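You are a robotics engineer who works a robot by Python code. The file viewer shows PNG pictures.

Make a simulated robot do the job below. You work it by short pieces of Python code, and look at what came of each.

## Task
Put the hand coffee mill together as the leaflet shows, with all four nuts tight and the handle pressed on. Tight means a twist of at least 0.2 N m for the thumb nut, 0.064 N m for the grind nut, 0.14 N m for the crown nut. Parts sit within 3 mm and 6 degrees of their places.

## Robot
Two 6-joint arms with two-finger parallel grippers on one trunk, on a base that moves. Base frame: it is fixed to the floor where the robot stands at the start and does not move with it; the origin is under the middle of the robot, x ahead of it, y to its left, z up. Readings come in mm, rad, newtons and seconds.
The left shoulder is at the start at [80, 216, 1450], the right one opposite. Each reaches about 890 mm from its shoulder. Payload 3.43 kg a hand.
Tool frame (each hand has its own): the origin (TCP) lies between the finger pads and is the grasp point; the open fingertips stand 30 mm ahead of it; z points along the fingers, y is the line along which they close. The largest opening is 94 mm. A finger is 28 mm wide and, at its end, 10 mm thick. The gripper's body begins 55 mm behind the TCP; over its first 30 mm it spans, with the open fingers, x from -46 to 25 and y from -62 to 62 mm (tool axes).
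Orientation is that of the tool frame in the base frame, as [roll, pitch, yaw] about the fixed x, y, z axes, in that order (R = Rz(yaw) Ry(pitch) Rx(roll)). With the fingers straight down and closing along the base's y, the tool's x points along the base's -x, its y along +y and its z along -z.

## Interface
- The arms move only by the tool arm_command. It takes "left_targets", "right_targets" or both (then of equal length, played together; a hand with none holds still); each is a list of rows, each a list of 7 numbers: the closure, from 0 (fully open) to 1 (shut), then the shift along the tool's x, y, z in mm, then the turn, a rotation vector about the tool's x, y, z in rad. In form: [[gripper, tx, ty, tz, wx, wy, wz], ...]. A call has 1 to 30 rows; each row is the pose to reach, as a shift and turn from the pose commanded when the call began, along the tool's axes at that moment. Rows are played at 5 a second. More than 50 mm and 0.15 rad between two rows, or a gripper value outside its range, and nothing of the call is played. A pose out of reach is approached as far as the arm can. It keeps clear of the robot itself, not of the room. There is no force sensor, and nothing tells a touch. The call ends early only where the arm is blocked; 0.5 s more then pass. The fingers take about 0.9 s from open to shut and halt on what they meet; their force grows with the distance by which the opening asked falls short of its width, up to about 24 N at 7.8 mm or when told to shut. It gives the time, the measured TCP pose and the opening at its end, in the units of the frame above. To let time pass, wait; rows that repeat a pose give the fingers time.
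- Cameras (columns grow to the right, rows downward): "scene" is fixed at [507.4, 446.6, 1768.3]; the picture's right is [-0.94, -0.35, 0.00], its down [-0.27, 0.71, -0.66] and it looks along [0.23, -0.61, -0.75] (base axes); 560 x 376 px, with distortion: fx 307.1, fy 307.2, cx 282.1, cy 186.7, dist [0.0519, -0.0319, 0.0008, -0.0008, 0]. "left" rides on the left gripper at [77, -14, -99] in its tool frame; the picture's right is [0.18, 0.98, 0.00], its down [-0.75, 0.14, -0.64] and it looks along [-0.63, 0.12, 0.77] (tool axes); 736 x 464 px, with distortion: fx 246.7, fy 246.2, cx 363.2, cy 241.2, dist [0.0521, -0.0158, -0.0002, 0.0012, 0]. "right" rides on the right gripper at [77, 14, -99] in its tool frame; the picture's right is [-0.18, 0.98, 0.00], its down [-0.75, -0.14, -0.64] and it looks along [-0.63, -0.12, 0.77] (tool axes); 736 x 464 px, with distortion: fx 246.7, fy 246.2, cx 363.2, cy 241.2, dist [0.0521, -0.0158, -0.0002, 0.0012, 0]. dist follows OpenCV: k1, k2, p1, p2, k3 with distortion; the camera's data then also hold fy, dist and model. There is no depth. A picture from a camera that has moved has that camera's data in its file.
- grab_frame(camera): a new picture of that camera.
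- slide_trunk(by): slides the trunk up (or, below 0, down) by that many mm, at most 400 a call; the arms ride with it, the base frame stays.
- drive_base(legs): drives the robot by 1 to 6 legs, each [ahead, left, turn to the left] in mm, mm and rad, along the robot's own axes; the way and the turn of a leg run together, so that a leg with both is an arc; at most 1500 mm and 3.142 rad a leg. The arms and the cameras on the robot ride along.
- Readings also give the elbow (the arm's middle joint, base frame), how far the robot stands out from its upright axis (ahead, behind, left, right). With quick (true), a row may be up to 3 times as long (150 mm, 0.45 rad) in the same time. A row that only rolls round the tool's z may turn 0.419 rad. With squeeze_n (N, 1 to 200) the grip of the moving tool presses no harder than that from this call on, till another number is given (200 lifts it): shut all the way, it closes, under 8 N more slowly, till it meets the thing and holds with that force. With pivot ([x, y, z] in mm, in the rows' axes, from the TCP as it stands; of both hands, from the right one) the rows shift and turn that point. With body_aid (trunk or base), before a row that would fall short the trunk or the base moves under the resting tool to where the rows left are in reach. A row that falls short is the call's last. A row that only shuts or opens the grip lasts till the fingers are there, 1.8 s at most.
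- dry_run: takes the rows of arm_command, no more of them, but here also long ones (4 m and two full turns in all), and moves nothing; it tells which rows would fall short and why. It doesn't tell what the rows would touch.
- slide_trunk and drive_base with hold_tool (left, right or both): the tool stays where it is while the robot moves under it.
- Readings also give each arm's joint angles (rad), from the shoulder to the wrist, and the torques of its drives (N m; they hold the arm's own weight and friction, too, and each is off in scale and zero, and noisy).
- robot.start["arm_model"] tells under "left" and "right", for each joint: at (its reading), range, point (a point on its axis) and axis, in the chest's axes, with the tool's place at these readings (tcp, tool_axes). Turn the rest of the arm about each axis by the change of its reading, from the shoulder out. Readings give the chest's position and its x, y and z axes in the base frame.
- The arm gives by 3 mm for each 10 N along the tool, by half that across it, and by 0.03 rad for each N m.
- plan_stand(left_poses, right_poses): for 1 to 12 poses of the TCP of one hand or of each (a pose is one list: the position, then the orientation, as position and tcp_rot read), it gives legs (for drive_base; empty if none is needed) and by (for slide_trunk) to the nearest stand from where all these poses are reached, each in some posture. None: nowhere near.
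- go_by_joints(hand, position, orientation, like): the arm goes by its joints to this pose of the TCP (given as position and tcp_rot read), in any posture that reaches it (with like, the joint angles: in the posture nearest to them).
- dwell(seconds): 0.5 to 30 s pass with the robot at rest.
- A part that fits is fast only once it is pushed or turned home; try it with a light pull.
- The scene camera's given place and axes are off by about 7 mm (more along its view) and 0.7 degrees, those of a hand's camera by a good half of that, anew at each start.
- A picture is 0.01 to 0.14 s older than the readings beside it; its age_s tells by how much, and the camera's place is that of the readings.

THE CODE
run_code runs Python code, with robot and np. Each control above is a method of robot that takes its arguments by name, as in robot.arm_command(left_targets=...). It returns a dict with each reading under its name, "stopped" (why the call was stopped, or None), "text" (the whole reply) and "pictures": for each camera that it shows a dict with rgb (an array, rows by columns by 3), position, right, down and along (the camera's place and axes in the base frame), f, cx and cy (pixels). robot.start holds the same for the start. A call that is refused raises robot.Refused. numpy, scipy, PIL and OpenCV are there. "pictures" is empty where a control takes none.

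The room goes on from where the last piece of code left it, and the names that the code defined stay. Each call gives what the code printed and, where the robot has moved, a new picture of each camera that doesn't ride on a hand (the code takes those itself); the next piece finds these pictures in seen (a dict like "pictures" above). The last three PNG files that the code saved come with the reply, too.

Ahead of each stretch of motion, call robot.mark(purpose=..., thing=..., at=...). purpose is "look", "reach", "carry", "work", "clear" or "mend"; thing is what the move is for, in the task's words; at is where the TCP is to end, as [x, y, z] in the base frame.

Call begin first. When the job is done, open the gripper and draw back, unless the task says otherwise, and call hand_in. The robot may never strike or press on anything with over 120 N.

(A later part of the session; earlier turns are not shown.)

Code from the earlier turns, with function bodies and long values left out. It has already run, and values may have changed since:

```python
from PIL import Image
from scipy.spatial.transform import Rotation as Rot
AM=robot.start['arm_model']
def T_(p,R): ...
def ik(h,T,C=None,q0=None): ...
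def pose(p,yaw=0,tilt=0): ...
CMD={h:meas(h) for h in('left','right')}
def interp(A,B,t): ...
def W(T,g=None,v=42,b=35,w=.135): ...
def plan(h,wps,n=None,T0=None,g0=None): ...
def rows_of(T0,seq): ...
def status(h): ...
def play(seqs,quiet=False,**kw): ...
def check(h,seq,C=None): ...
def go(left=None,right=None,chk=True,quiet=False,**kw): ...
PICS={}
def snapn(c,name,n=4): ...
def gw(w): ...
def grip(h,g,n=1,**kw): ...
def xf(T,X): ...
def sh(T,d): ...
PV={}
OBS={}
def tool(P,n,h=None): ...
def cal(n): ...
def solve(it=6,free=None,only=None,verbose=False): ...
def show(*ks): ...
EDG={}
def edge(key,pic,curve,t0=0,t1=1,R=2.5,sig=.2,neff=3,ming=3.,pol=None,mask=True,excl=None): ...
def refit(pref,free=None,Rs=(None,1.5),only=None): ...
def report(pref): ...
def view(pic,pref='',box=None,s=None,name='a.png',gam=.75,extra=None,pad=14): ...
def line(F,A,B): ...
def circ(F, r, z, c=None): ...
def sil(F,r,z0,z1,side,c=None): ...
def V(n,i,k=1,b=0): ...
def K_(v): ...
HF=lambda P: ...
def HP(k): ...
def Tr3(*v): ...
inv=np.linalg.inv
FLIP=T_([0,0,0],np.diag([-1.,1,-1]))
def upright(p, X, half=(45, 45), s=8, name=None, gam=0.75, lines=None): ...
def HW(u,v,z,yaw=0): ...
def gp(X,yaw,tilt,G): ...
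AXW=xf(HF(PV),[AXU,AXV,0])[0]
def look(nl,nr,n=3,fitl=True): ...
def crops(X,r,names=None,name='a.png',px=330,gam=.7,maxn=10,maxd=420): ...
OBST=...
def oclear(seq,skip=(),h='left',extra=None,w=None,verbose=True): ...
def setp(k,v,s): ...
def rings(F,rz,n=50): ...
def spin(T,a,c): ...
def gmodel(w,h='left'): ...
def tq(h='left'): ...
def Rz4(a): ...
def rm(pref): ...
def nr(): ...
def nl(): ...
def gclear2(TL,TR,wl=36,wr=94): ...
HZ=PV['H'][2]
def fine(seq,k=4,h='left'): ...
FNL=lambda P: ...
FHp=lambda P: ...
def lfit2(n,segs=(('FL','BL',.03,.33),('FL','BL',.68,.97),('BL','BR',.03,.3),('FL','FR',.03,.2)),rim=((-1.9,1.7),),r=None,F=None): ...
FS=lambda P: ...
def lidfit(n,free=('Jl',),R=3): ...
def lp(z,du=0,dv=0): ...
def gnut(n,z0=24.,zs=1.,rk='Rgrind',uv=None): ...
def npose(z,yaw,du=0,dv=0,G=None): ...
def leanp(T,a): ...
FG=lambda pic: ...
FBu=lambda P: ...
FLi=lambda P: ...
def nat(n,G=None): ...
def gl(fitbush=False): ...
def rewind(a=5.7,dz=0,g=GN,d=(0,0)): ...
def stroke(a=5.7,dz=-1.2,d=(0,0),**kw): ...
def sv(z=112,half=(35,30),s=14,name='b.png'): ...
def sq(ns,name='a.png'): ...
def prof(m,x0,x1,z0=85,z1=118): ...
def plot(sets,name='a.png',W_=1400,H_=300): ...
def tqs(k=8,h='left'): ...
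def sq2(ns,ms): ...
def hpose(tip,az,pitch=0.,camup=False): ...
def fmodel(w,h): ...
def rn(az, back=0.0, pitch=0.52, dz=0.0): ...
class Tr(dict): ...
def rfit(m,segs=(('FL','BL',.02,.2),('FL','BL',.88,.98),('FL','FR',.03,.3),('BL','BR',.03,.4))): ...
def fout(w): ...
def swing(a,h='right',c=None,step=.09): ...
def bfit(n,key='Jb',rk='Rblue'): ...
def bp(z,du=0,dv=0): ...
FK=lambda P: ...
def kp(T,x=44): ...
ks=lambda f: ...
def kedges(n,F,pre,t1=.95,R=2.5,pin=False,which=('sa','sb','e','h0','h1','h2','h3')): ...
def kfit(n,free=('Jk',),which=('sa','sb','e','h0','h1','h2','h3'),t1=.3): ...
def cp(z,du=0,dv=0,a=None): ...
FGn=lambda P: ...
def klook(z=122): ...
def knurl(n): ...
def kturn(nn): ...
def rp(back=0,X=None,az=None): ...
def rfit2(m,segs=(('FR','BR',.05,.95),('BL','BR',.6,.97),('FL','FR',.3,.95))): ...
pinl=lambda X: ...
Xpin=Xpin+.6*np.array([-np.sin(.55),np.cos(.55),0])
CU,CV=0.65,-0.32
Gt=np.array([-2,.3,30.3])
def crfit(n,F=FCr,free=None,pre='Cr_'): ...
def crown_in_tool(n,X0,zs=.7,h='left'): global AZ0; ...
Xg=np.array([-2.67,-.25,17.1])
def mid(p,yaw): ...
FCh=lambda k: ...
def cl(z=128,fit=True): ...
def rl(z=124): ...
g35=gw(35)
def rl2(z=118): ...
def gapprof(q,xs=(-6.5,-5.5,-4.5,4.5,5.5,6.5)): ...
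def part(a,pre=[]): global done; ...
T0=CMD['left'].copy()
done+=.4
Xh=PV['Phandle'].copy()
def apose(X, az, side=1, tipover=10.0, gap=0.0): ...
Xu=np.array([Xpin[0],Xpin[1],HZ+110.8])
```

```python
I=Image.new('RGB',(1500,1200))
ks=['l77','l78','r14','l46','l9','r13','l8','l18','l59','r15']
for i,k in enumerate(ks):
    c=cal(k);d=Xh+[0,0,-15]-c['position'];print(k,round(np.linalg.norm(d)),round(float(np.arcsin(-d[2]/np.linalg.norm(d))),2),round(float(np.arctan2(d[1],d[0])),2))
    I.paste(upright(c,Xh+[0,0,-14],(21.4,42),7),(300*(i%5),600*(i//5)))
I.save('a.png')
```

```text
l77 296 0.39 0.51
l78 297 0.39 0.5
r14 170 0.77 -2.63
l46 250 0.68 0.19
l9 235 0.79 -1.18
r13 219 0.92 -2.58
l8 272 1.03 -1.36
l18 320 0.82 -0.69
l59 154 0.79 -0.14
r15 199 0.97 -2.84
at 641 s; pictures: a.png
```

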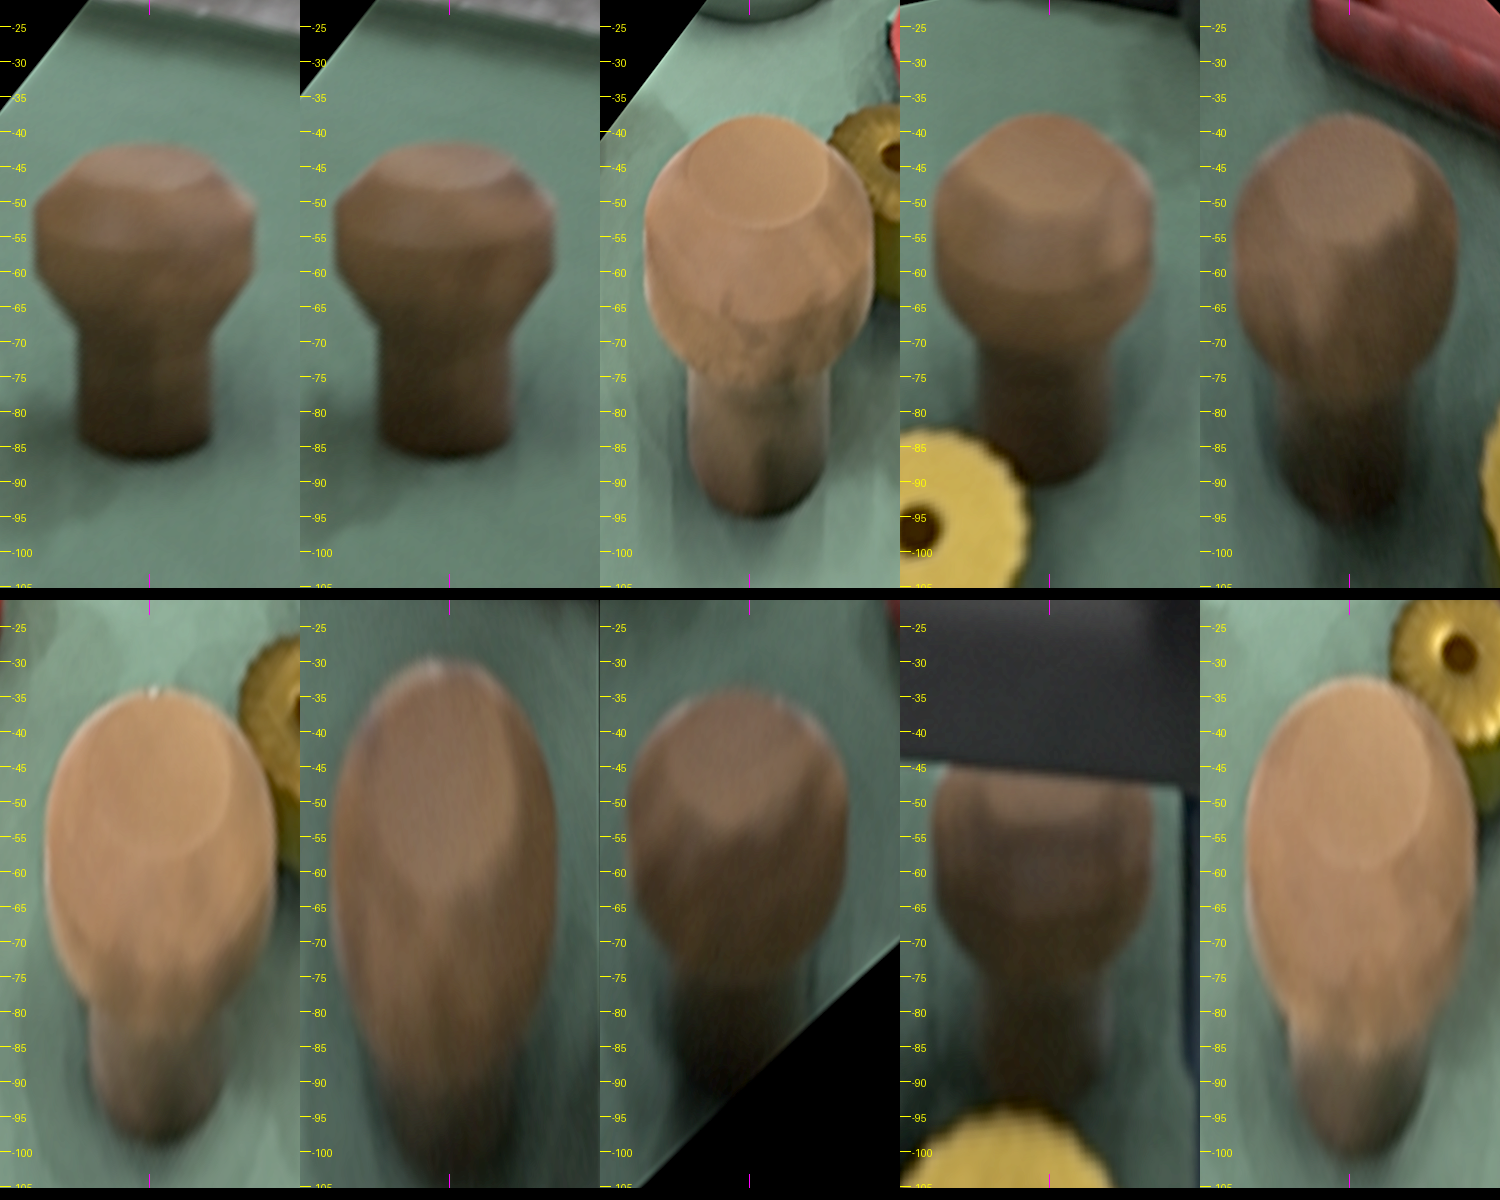

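```python
rm('handle');print([k for k in OBS if 'andle' in k])
for k in [k for k in OBS if 'Phandle' in OBS[k].get('keys',[])]: print('old',k);OBS.pop(k);EDG.pop(k,None)
setp('Phandle',[824.7,-25.6,889.9],[3,3,2]);setp('Qhandle',[9.8,15.9,-6,9.6,-37.5,-13.5],[.5,.5,1,.5,1,1])
FH=lambda P:T_(P['Phandle'],np.eye(3))
def hedges(pre,k,F,top=(-np.pi,np.pi),stem=True,belt=True,far=True):
    if top: edge(f'{pre}{k}_t',k,circ(F,V('Qhandle',0),K_(0)),*top,R=2.5,neff=4,ming=1.5,mask=False)
    for s_ in(-1,1):
        if belt: edge(f'{pre}{k}_b{s_}',k,sil(F,V('Qhandle',1),V('Qhandle',2),V('Qhandle',5),s_),0,1,R=2.5,neff=3,mask=False)
        if stem: edge(f'{pre}{k}_s{s_}',k,sil(F,V('Qhandle',3),K_(-29),V('Qhandle',4),s_),0,1,R=2.5,neff=3,mask=False)
    if stem: edge(f'{pre}{k}_f',k,circ(F,V('Qhandle',3),V('Qhandle',4)),-1.2,1.2,R=2.5,neff=4,mask=False)
for k in ['l77','l78','r14','l9']: hedges('Hd_',k,FH)
for k in ['r13','r15','l46']: hedges('Hd_',k,FH,stem=False)
refit('Hd_',free=['Phandle','Qhandle'],Rs=(None,2,1.5),only=lambda k:k.startswith('Hd_'));report('Hd_');show('Phandle');show('Qhandle')
I=Image.new('RGB',(1500,500))
for i,k in enumerate(['l77','r14','l9']): I.paste(view(k,'Hd_',name=None,s=7,pad=8).crop((0,0,500,500)),(500*i,0))
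I.save('a.png')
```

```text
['Pp_handle_r13', 'Pp_handle_r15', 'Pp_handle_l11', 'Pp_handle_l4', 'Pp_handle_r12']
old Pp_handle_r13
old Pp_handle_r15
old Pp_handle_l11
old Pp_handle_l4
old Pp_handle_r12
Hd_l77_t:49 +0.42/0.58 | Hd_l77_b-1:9 -0.09/0.06 | Hd_l77_s-1:9 -0.12/0.09 | Hd_l77_b1:8 -0.15/0.11 | Hd_l77_s1:8 -0.06/0.11 | Hd_l77_f:20 +0.01/0.07 | Hd_l78_t:50 +0.16/0.42 | Hd_l78_b-1:9 -0.02/0.06 | Hd_l78_s-1:9 +0.01/0.08 | Hd_l78_b1:8 -0.21/0.31 | Hd_l78_s1:8 -0.21/0.28 | Hd_l78_f:20 +0.22/0.12 | Hd_r14_t:44 -0.11/0.80 | Hd_r14_b-1:11 -0.23/0.21 | Hd_r14_s-1:10 -0.28/0.07 | Hd_r14_b1:5 -0.42/0.09 | Hd_r14_s1:8 -0.54/0.24 | Hd_r14_f:35 -0.12/0.49 | Hd_l9_t:50 +0.01/0.63 | Hd_l9_b-1:6 -0.02/0.16 | Hd_l9_b1:8 +0.10/0.18 | Hd_l9_s1:3 -0.84/0.38 | Hd_l9_f:17 -0.58/0.21 | Hd_r13_t:42 -0.03/0.61 | Hd_r13_b-1:6 +0.08/0.06 | Hd_r15_t:45 +0.11/0.55 | Hd_r15_b-1:6 -0.07/0.06 | Hd_r15_b1:6 +1.29/0.02 | Hd_l46_t:42 -0.58/0.78 | Hd_l46_b-1:9 +0.14/0.06 | Hd_l46_b1:9 -0.03/0.09
Phandle [824.93  -24.466 890.086] +- [0.025 0.019 0.039]
Qhandle [ 10.106  15.801  -5.999   9.614 -38.25  -13.498] +- [0.033 0.018 1.    0.027 0.068 1.   ]
at 641 s; pictures: a.png
```

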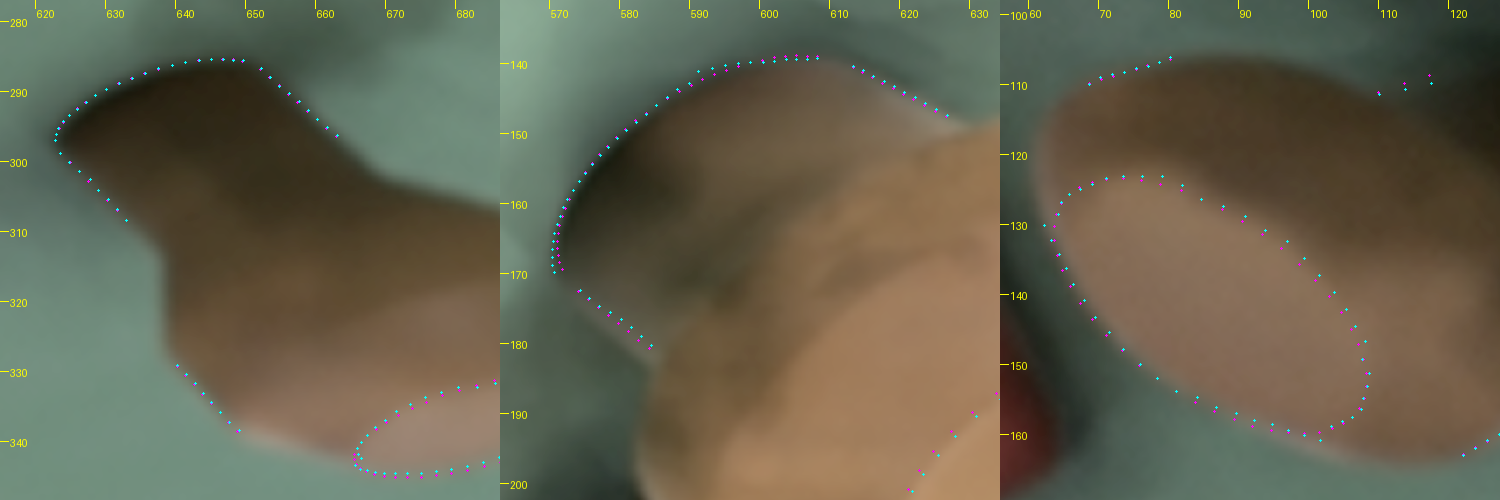

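```python
Xh=PV['Phandle'].copy();YH=1.244-np.pi;g46=gw(46)
OBST['handle']=(Xh[0],Xh[1],15.8,890);OBST['mcrown']=(AXW[0],AXW[1],12.3,HZ+136)
for k in ('crown','crowntop'): OBST.pop(k,None)
Th=gp([Xh[0],Xh[1],901],YH,0,Gt);T1=sh(CMD['left'],[0,0,24])
sl=plan('left',[W(T1,g35,v=14,b=8),W(pose([812,-330,1102],-1.75),g46,b=60),W(sh(Th,[0,-20,70]),g46,b=45),W(Th,g46,v=24)],g0=g35)
print(len(sl),check('left',sl));oclear(fine(sl),skip=('mnut','mbush','crank','shaft'),w=35)
TRb=spin(CMD['right'],-.15,AXW);g18=gw(18)
TA=apose(Xu,.62,1,10.,3.)
r1=[(CMD['right'].copy(),1.)]+swing(-.15,'right',AXW,.06)+[(TRb,1.)]+[(TRb,g18)]*3
Tb=TRb@Tr3(0,0,-24)
Tm=interp(TRb@Tr3(0,0,-40),TA@Tr3(0,0,-46),.55)
r2=plan('right',[W(Tb,g18,v=12,b=8),W(Tm,1.,b=15),W(TA@Tr3(0,0,-36),1.,b=10),W(TA,1.,v=12)],T0=TRb,g0=g18)
sr=r1+r2;print(len(sr),check('right',sr))
def crank_clear(T,w,h='right',ang=0.):
    P=xf(inv(HW(CU,CV,0,-np.pi/2+ang)),xf(T,gmodel(w,h)))
    e=np.c_[np.abs(P[:,0]-41)-51.3,np.abs(P[:,1])-9.04,np.abs(P[:,2]-113.8)-3.1];d1=np.where(e.max(1)<0,e.max(1),np.linalg.norm(np.maximum(e,0),axis=1)).min()
    dr=np.hypot(P[:,0]-82.6,P[:,1])-4;dz=np.abs(P[:,2]-124)-7;d2=np.where((dr<0)&(dz<0),np.maximum(dr,dz),np.hypot(np.maximum(dr,0),np.maximum(dz,0))).min()
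    return round(float(d1),1),round(float(d2),1)
print([crank_clear(T,94*(1-g)) for T,g in r2])
oclear(fine(sr,h='right'),h='right',w=18)
N=max(len(sl),len(sr));print(min(gclear2(sl[min(i,len(sl)-1)][0],sr[min(i,len(sr)-1)][0],46,18) for i in range(N)))
d=robot.dry_run(right_targets=rows_of(CMD['right'],sr[:30]));print(d['text'][:600])
```

```text
16 (np.float64(1.320175173473103e-12), 11, array([ 0.466,  0.487,  0.   ,  1.055,  0.   , -1.542, -2.028]))
64 rows {'mcrown': (4.5, 5), 'handle': (11.4, 63)}
27 (np.float64(2.36175539274815e-12), 9, array([ 0.073,  0.201,  0.   ,  1.151,  1.701, -1.043, -0.254]))
[(6.9, 4.2), (12.7, 9.6), (14.9, 15.0), (12.5, 15.5), (12.6, 16.6), (13.9, 18.2), (15.1, 20.1), (16.7, 22.3), (17.8, 23.8), (17.3, 24.0), (16.1, 23.8), (15.1, 23.5), (14.0, 23.1), (13.5, 23.3), (6.4, 17.5), (2.9, 9.8), (2.9, 9.2), (2.9, 9.2)]
108 rows {'mhop': (13.8, 107)}
44.00023197044978
every row is in reach
at 641 s; pictures: scene
```

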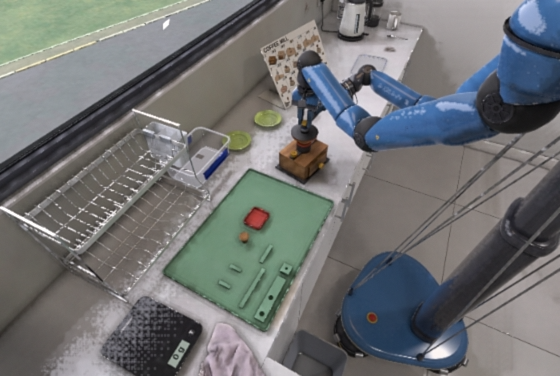

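```python
r2=plan('right',[W(Tb,g18,v=12,b=8),W(Tm,1.,b=15),W(TA@Tr3(0,0,-32),1.)],T0=TRb,g0=g18);sr=r1+r2
print(len(sr),check('right',sr)[0],min(min(crank_clear(T,94*(1-g))) for T,g in r2))
robot.mark(purpose='clear',thing='crown nut',at=list(map(float,T1[:3,3])))
grip('left',g35,quiet=True)
robot.mark(purpose='reach',thing='handle (right hand moves to support the crank)',at=list(map(float,gp([Xh[0],Xh[1],874],YH,0,Gt)[:3,3])))
play({'left':sl,'right':sr})
n=nl();m=nr();look(n,m,4);print(n,m)
view(n,'none',box=(300,130,430,250),extra=rings(FH,((15.8,-6),(10.1,0)),24),name='a.png',gam=.7,s=8)
Image.fromarray(PICS[m]['rgb']).resize((1472,928),Image.LANCZOS).save('b.png')
upright(cal(m),[AXW[0]-14,AXW[1]-40,HZ+112],(75,35),9,'c.png')
```

```text
24 2.008182449576358e-12 4.2
t 646.9 left p=[827.7 -23.4 929.2] dp=[ 2.412 -0.924 -2.1  ] dr=[-2.321  2.48  -7.002] w=45.5 q=[ 0.466  0.494  0.     1.037  0.002 -1.532 -2.033] chest z 1485.2
t 646.9 right p=[ 684.1 -562.1 1032.4] dp=[-2.401 -2.525 -0.295] dr=[ 3.017 -2.511 -1.798] w=0.0 q=[ 0.148  0.147  0.     1.218  1.679 -1.114 -0.232] chest z 1485.2
l173 r148
at 647 s; pictures: scene, a.png, b.png, c.png
```

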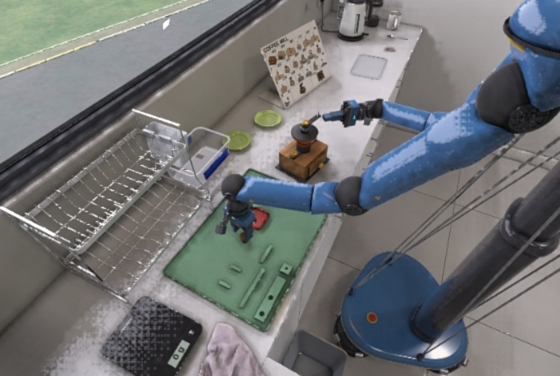

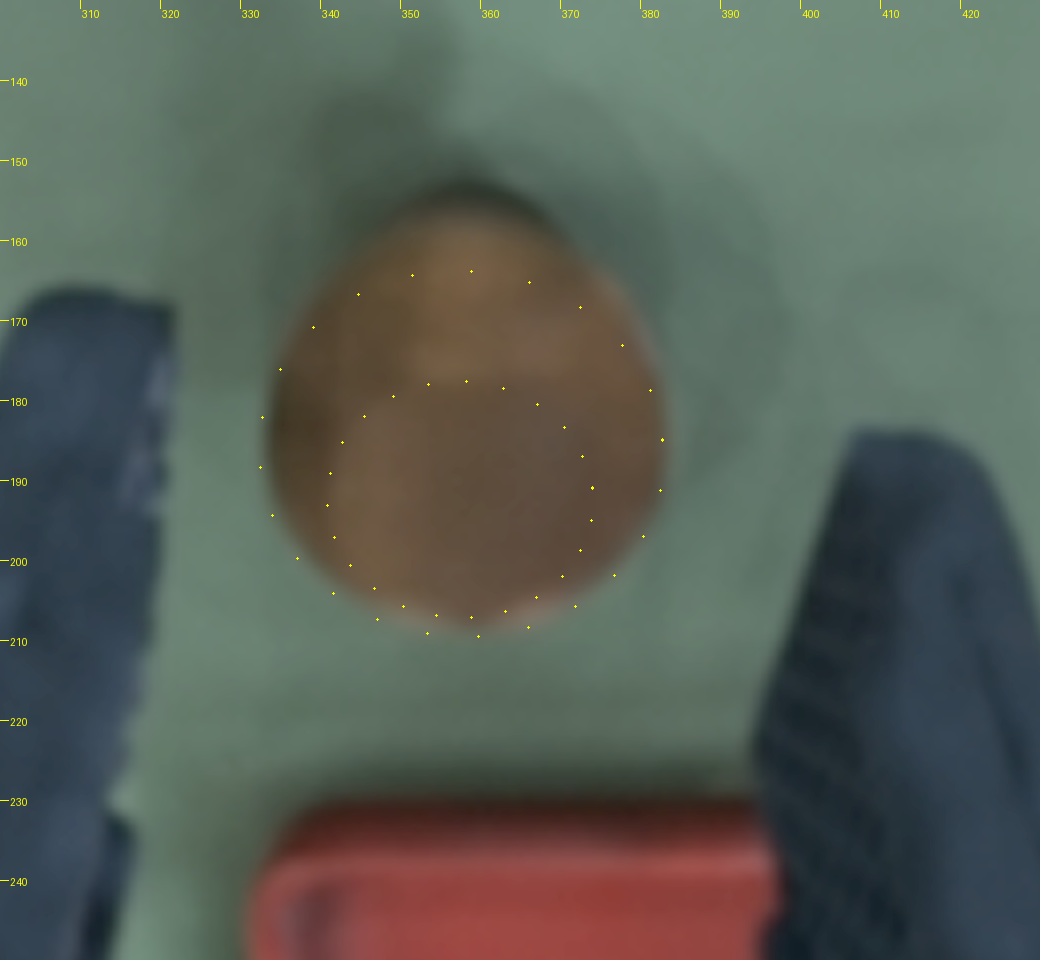

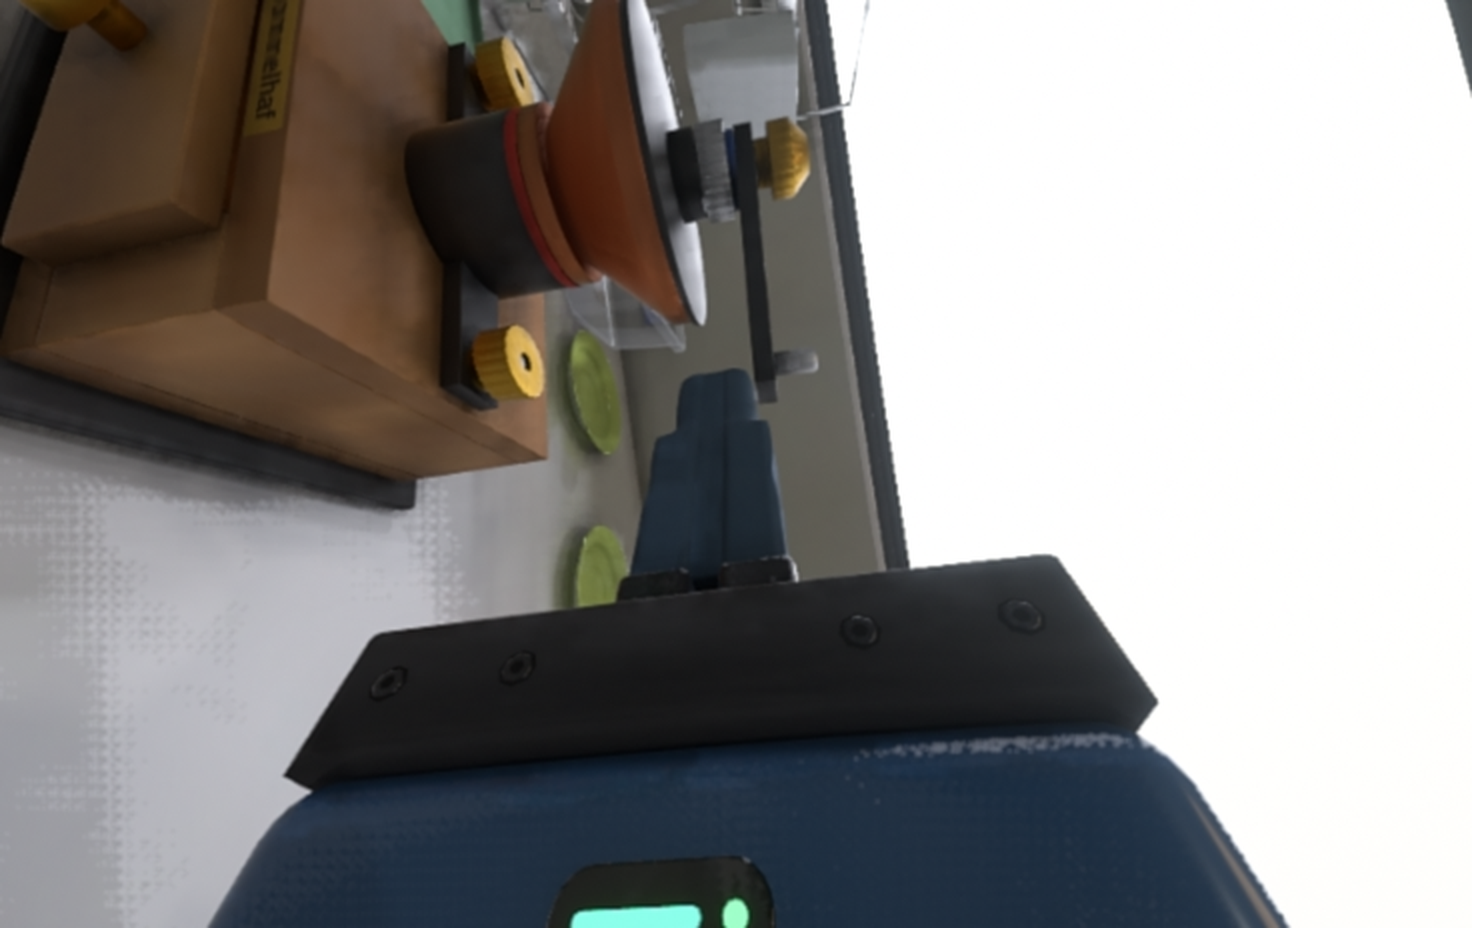

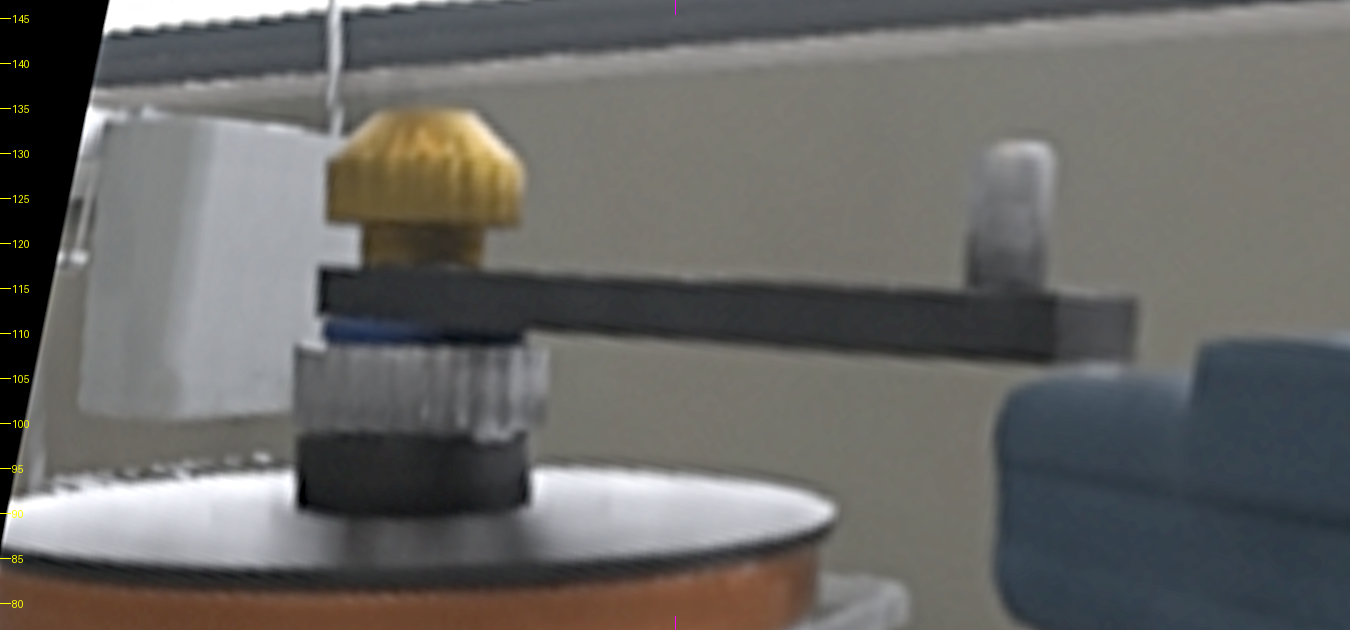

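```python
hedges('Hd_',n,FH,stem=False,belt=False,top=None)
def hring(pre,k,F):
    edge(f'{pre}{k}_o1',k,circ(F,V('Qhandle',1),V('Qhandle',2)),1.3,2.5,R=2.5,neff=4,mask=False)
    edge(f'{pre}{k}_o2',k,circ(F,V('Qhandle',1),V('Qhandle',2)),-2.5,-1.3,R=2.5,neff=4,mask=False)
    edge(f'{pre}{k}_f',k,circ(F,V('Qhandle',3),V('Qhandle',4)),-.7,.7,R=2.5,neff=3,mask=False)
hring('Hd_',n,FH)
refit('Hd_'+n,free=['d_'+n+'l'],Rs=(None,1.5),only=lambda k:k.startswith('Hd_'+n));report('Hd_'+n);show('d_'+n+'l')
print('handle top in tool',xf(inv(tool(PV,n)),[PV['Phandle']]))
view(n,'Hd_'+n,box=(320,140,400,220),name='a.png',gam=.7,s=11)
def rfit3(m):
    for i,(a,b,t0,t1) in enumerate((('FR','BR',.05,.3),('FR','BR',.7,.97),('BL','BR',.72,.97),('FL','FR',.3,.95))): edge(f'He_{m}_{i}',m,line(HF,HP(a),HP(b)),t0,t1,R=4,mask=False)
    for s_ in(-1,1): edge(f'He_{m}_c{s_}',m,sil(FS,V('Cs',0),K_(14),K_(34),s_),0,1,R=4,neff=4,mask=False)
    edge(f'He_{m}_g',m,circ(FS,K_(30),K_(37.0)),-1.2,1.2,R=3,neff=3,mask=False)
    edge(f'He_{m}_l',m,circ(FLi,V('Qlid',0),K_(-3.1)),-1.2,1.2,R=2.5,neff=4,mask=False)
    refit('He_'+m+'_',free=['d_'+m+'r'],Rs=(None,3,2,1.5));report('He_'+m);show('d_'+m+'r')
rfit3(m)
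view(m,'He_'+m,box=(90,0,440,260),name='b.png',gam=.7,s=3.6)
```

```text
Hd_l173_o1:18 -0.00/0.12 | Hd_l173_o2:18 +0.05/0.19 | Hd_l173_f:12 +0.06/0.20
d_l173l [-0.529 -0.16  -0.62  -0.386 -0.08  -0.003] +- [0.192 0.092 0.297 1.463 1.453 1.5  ]
handle top in tool [[-1.8   -1.756 38.408]]
He_r148_0:41 -0.08/0.16 | He_r148_1:16 -0.08/0.13 | He_r148_2:24 +0.16/0.47 | He_r148_3:19 +0.00/0.12 | He_r148_c-1:18 -0.11/0.23 | He_r148_c1:15 +0.20/0.09 | He_r148_g:48 -0.61/0.52 | He_r148_l:36 +1.21/0.31
d_r148r [-0.849 -0.921  0.893 -0.606 -1.125  0.099] +- [0.163 0.179 0.194 1.315 1.092 1.015]
at 647 s; pictures: a.png, b.png
```

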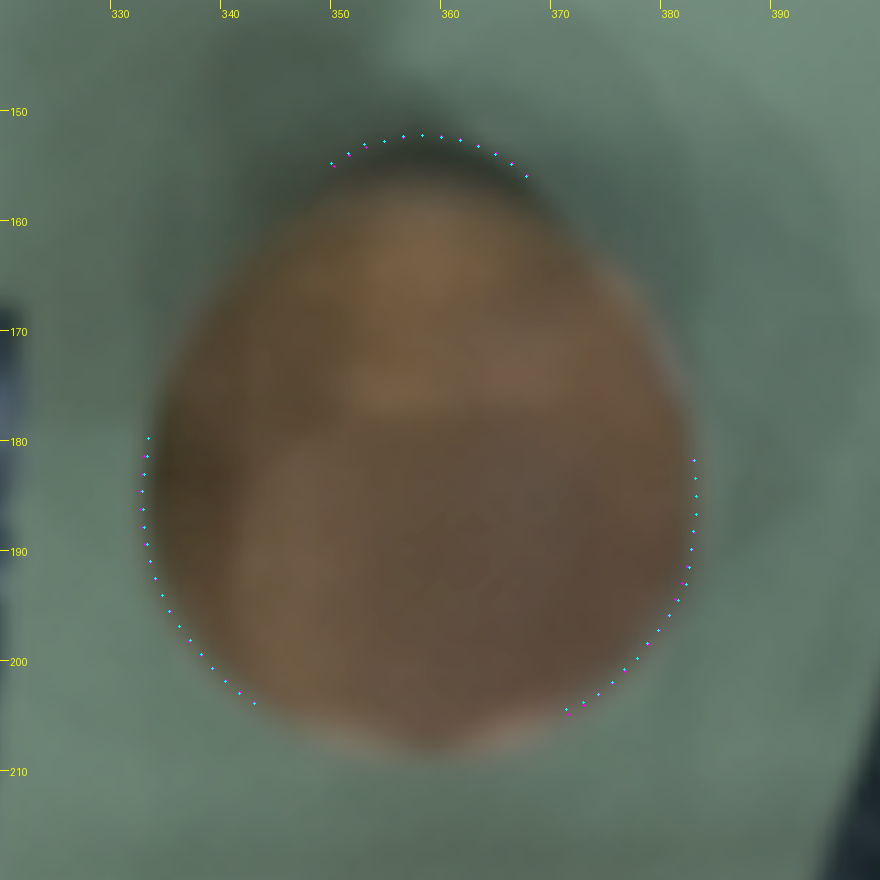

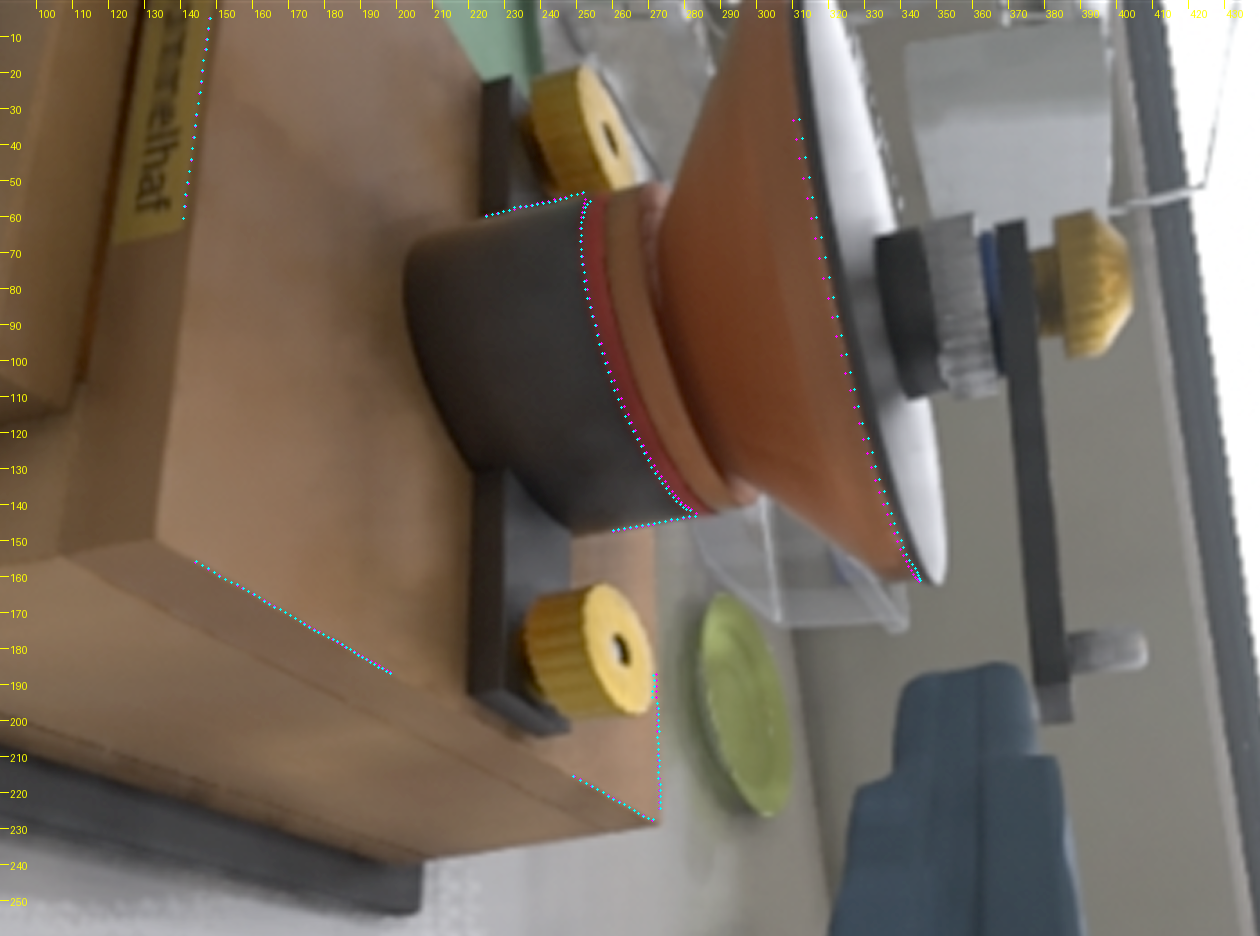

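```python
go(left=[W(CMD['left']@Tr3(-.5,-1.6,24.8),g46,v=9)])
n=nl();snapn('left',n,4);tool(PV,n);hring('Hd_',n,FH)
refit('Hd_'+n,free=['d_'+n+'l'],Rs=(None,1.5),only=lambda k:k.startswith('Hd_'+n));report('Hd_'+n);show('d_'+n+'l')
print(n,'handle top in tool',xf(inv(tool(PV,n)),[PV['Phandle']]))
view(n,'Hd_'+n,box=(310,150,410,240),name='a.png',gam=.7,s=10)
# crank model: hub (u,v,z of top face), yaw and droop in mrad
def FK(key):
    def f(P):
        p=P[key];return HW(p[0],p[1],p[2],-np.pi/2+p[3]/1000)@T_([0,0,0],Rot.from_rotvec([0,p[4]/1000,0]).as_matrix())
    return f
def kfit(key,pics,p0=None,sd=(.3,.5,.7,30,40)):
    setp(key,[CU,CV,117,0,30] if p0 is None else p0,list(sd));F=FK(key)
    C_=lambda *v:(lambda P:np.array(v,float))
    for k in pics:
        if k[0]=='r':
            edge(f'{key}_{k}_t',k,line(F,C_(16,-9.04,0),C_(74,-9.04,0)),0,1,R=4,mask=False);edge(f'{key}_{k}_b',k,line(F,C_(18,-9.04,-6),C_(62,-9.04,-6)),0,1,R=4,mask=False)
            for s_ in(-1,1): edge(f'{key}_{k}_p{s_}',k,sil(F,K_(3.9),K_(1.5),K_(10),s_,c=lambda P:(82.6,0)),0,1,R=2.5,ming=1.5,mask=False)
        else:
            for s_ in(-1,1): edge(f'{key}_{k}_s{s_}',k,line(F,C_(25,s_*9.04,0),C_(68,s_*9.04,0)),0,1,R=4,mask=False,ming=1.5)
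    refit(key+'_',free=[key],Rs=(None,2,1.5),only=lambda k:k.startswith(key+'_'));report(key+'_');show(key)
    print('pin foot (housing)',xf(inv(HF(PV))@F(PV),[[82.6,0,0]]),'pin top',xf(inv(HF(PV))@F(PV),[[82.6,0,13.8]]))
kfit('Kd1',[m])
view(m,'Kd1_',box=(340,50,420,230),name='b.png',gam=.7,s=6)
TRm=tool(PV,m,'right');print('upper finger face z',xf(inv(HF(PV))@TRm,[[0,10,20],[0,-10,20]]))
```

```text
t 648.1 left p=[824.8 -22.7 903.6] dp=[ 1.188 -0.265 -2.9  ] dr=[-2.321  2.48  -7.002] w=45.5 q=[ 0.466  0.508  0.     0.932  0.002 -1.443 -2.035] chest z 1485.2
Hd_l174_o1:19 +0.00/0.27 | Hd_l174_o2:19 +0.01/0.34 | Hd_l174_f:7 +0.07/0.08
d_l174l [-0.275  0.454 -0.691 -0.126  0.091 -0.005] +- [0.185 0.067 0.244 1.486 1.47  1.5  ]
l174 handle top in tool [[-1.608  0.038 13.206]]
Kd1_r148_t:50 +0.36/0.21 | Kd1_r148_b:37 -0.36/0.17 | Kd1_r148_p-1:8 -0.07/0.34 | Kd1_r148_p1:8 +0.16/0.53
Kd1 [  0.611  -0.507 116.588   6.117  38.166] +- [ 0.298  0.435  0.192 10.772  4.085]
pin foot (housing) [[  1.116 -83.045 113.436]] pin top [[  1.12  -83.571 127.226]]
upper finger face z [[ -19.208 -111.581  105.897]
 [ -19.172 -111.498   85.898]]
at 648 s; pictures: scene, a.png, b.png
```

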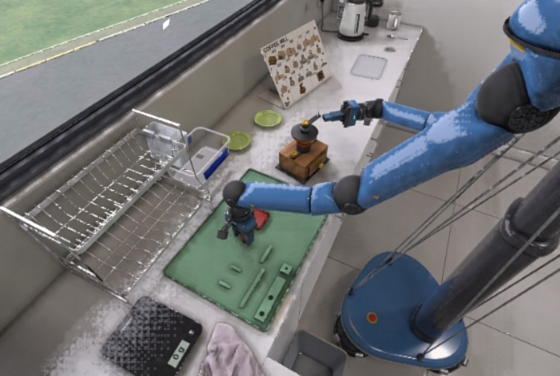

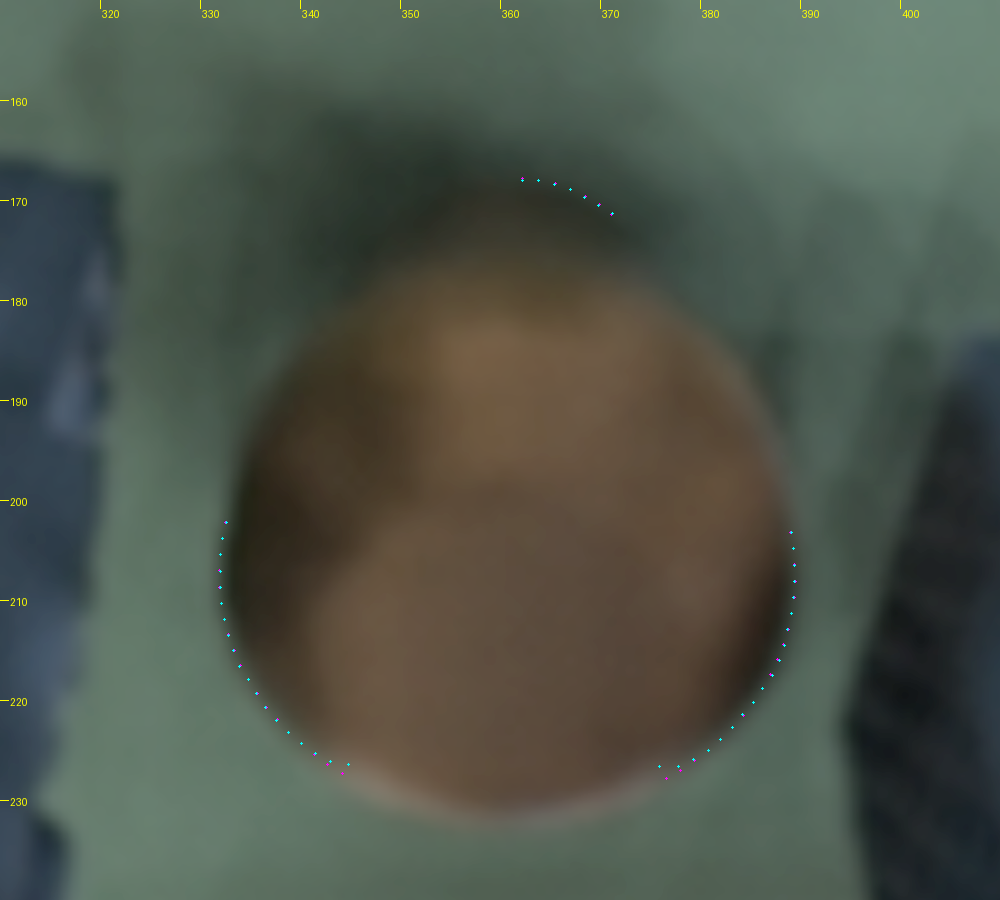

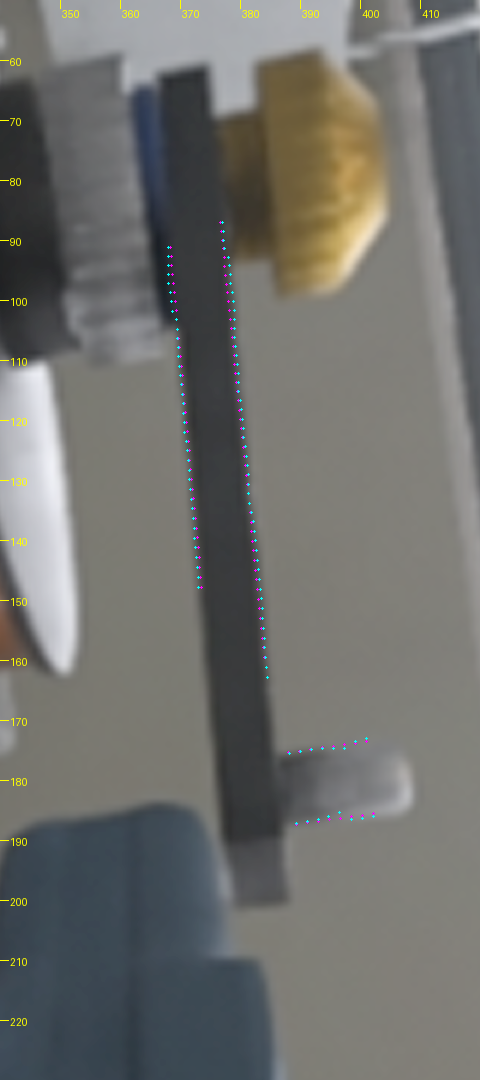

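```python
grip('left',1.,squeeze_n=200)
n=nl();snapn('left',n,4);tool(PV,n)
def handle_in_tool(n,X0,zs=.4):
    key='Nt_'+n;setp(key,X0,[2,2,zs]);F=lambda P:tool(P,n,'left')@T_(P[key],np.eye(3))@FLIP
    for R in (2.5,1.5):
        edge(f'{key}_o',n,circ(F,V('Qhandle',1),V('Qhandle',2)),2.35,3.9,R=R,neff=4,mask=False)
        edge(f'{key}_t',n,circ(F,V('Qhandle',0),K_(0)),-1.5,1.5,R=R,neff=4,mask=False,ming=1.5)
        edge(f'{key}_f',n,circ(F,V('Qhandle',3),V('Qhandle',4)),-.9,.9,R=R,neff=3,mask=False,ming=1.5)
        solve(free=[key],only=lambda k:k.startswith(key))
    report(key);return PV[key].copy()
print(n,handle_in_tool(n,[-1.6,0,13.2]))
FHh=lambda k:(lambda P:tool(P,k,'left')@T_(Xg,np.eye(3))@FLIP)
Xg=np.array([-1.6,0,13.2])
view(n,'Nt_'+n,box=(310,150,410,240),extra=rings(FHh(n),((15.8,-6),),24),name='a.png',gam=.7,s=10)
```

```text
t 649.3 left p=[824.6 -23.  904.1] dp=[ 0.988 -0.565 -2.4  ] dr=[-1.997  3.425 -7.004] w=30.4 q=[ 0.466  0.508  0.     0.934  0.002 -1.445 -2.033] chest z 1485.2
Nt_l175_o:25 +0.83/1.13 | Nt_l175_t:26 +0.28/0.51 | Nt_l175_f:17 +0.01/0.36
l175 [-1.08  -0.149 13.45 ]
at 649 s; pictures: scene, a.png
```

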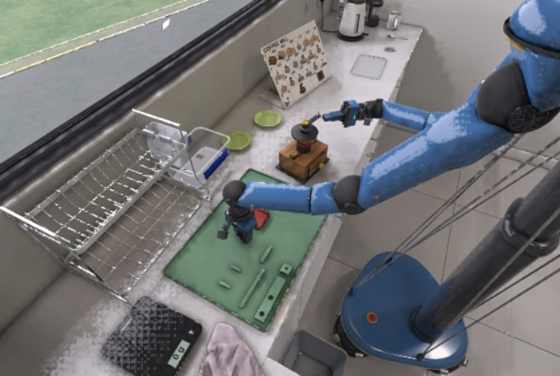

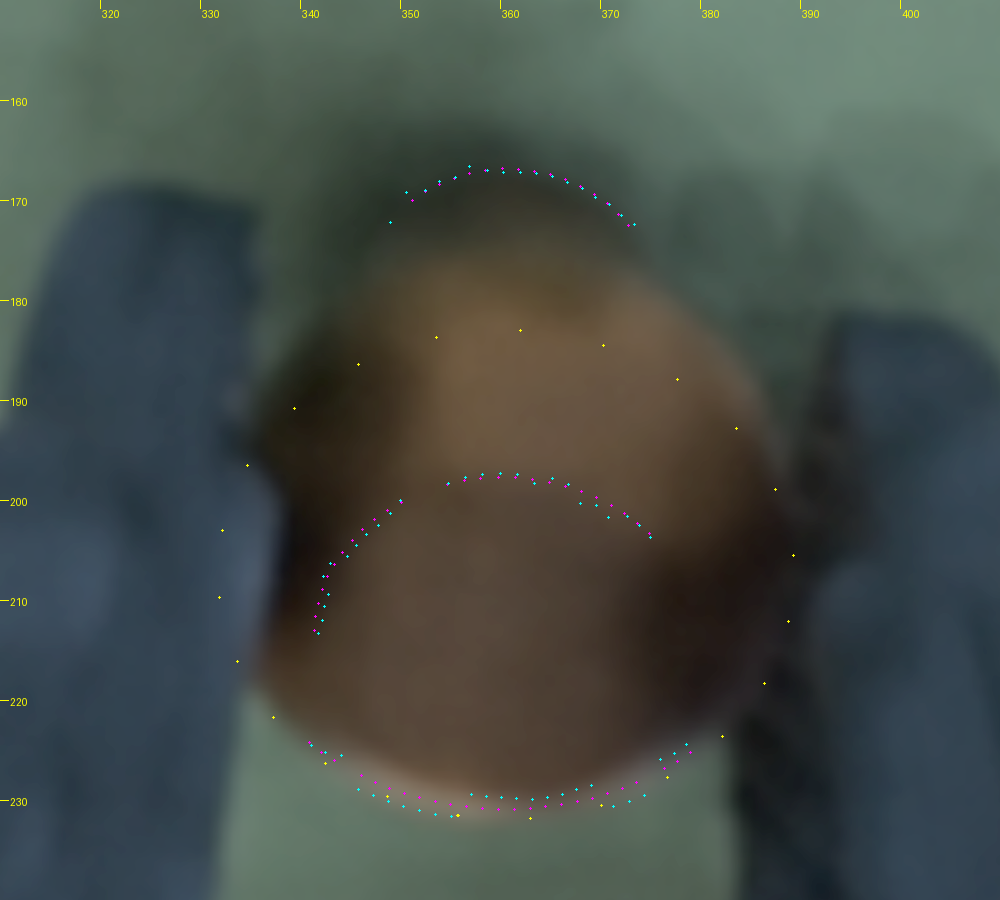

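```python
Xg=np.array([-1.3,-.1,13.3]);HH=38.
PU,PVv=1.0,-82.9
def hp(zb,du=0,dv=0): return gp(xf(HF(PV),[PU+du,PVv+dv,zb+HH])[0],YH,0,Xg)
Tg=hp(130.7+5.5)
Tu=sh(CMD['left'],[0,0,35])
wps=[W(Tu,1.,v=16,b=15),W(pose([828,-170,1050],YH),1.,b=70),W(pose([812,-440,1126],YH),1.,b=55),W(sh(Tg,[10,5,5]),1.,b=10),W(Tg,1.,v=8)]
sl=plan('left',wps);e=check('left',sl);print(len(sl),e,Tg[:3,3])
ex=np.array([[Xg[0]+r*np.cos(t),Xg[1]+r*np.sin(t),Xg[2]+z] for t in np.linspace(0,6.28,16) for r,z in((15.8,13),(9.6,25),(9.6,38),(0,38))])
OBST['pin']=(Xpin[0],Xpin[1],4,HZ+131)
c=oclear(fine(sl),skip=('handle','rail1'),w=30.4,extra=ex)
TRm=tool(PV,m,'right');pinW=xf(HF(PV),[PU,PVv,110.3])[0];pt=xf(inv(TRm),[pinW])[0];print('pin underside in right tool',pt)
R0=CMD['right'].copy();dx=pt[0];dz=pt[2]-19.5;up=pt[1]-10
sr=plan('right',[W(R0@Tr3(0,-2.2,3),1.,v=3,b=2),W(R0@Tr3(dx,-2.2,dz),1.,v=8,b=1.5),W(R0@Tr3(dx,up,dz),1.,v=2)])
print(len(sr),check('right',sr)[0],dx,dz,up)
sr=[(R0,1.)]*max(0,len(sl)-len(sr)-4)+sr
N=max(len(sl),len(sr));print(min(gclear2(sl[min(i,len(sl)-1)][0],sr[min(i,len(sr)-1)][0],31,0) for i in range(N)))
assert e[0]<2 and c>4
robot.mark(purpose='carry',thing='handle (right hand supports the crank end)',at=list(map(float,hp(117)[:3,3])))
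play({'left':sl,'right':sr})
n=nl();m=nr();look(n,m,4);print(n,m,tq(),tq('right'))
Image.fromarray(PICS[n]['rgb']).crop((200,0,560,280)).resize((1260,980),Image.LANCZOS).save('a.png')
upright(cal(m),[Xpin[0]+8,Xpin[1]+24,HZ+128],(75,42),9,'b.png')
```

```text
19 (np.float64(1.933227360120516e-11), 13, array([-0.473,  0.831,  0.   ,  1.042,  0.   , -1.873, -1.089])) [ 730.046 -528.606 1122.395]
76 rows {'pin': (5.2, 75), 'mcrown': (13.7, 59), 'shaft': (23.8, 59)}
pin underside in right tool [ 0.488 14.246 55.101]
10 6.92868055022131e-12 0.4876684992027549 35.601426716215116 4.246496045154572
39.954901467915874
t 653.4 left p=[ 727.5 -529.3 1122. ] dp=[-2.546 -0.694 -0.395] dr=[-2.321  2.48  -7.002] w=30.4 q=[-0.473  0.824  0.     1.052  0.003 -1.876 -1.093] chest z 1485.1
t 653.4 right p=[ 715.2 -538.7 1035.9] dp=[ 0.008 -0.208 -1.042] dr=[-0.586 -2.624 -1.795] w=0.0 q=[ 0.065  0.199  0.     1.166  1.7   -1.033 -0.246] chest z 1485.1
l176 r149 [ 2.06 19.9  -0.59  8.64  0.25 -0.02 -0.08] [-0.33 14.08 -0.29  7.37  1.23 -0.31 -0.02]
at 653 s; pictures: scene, a.png, b.png
```

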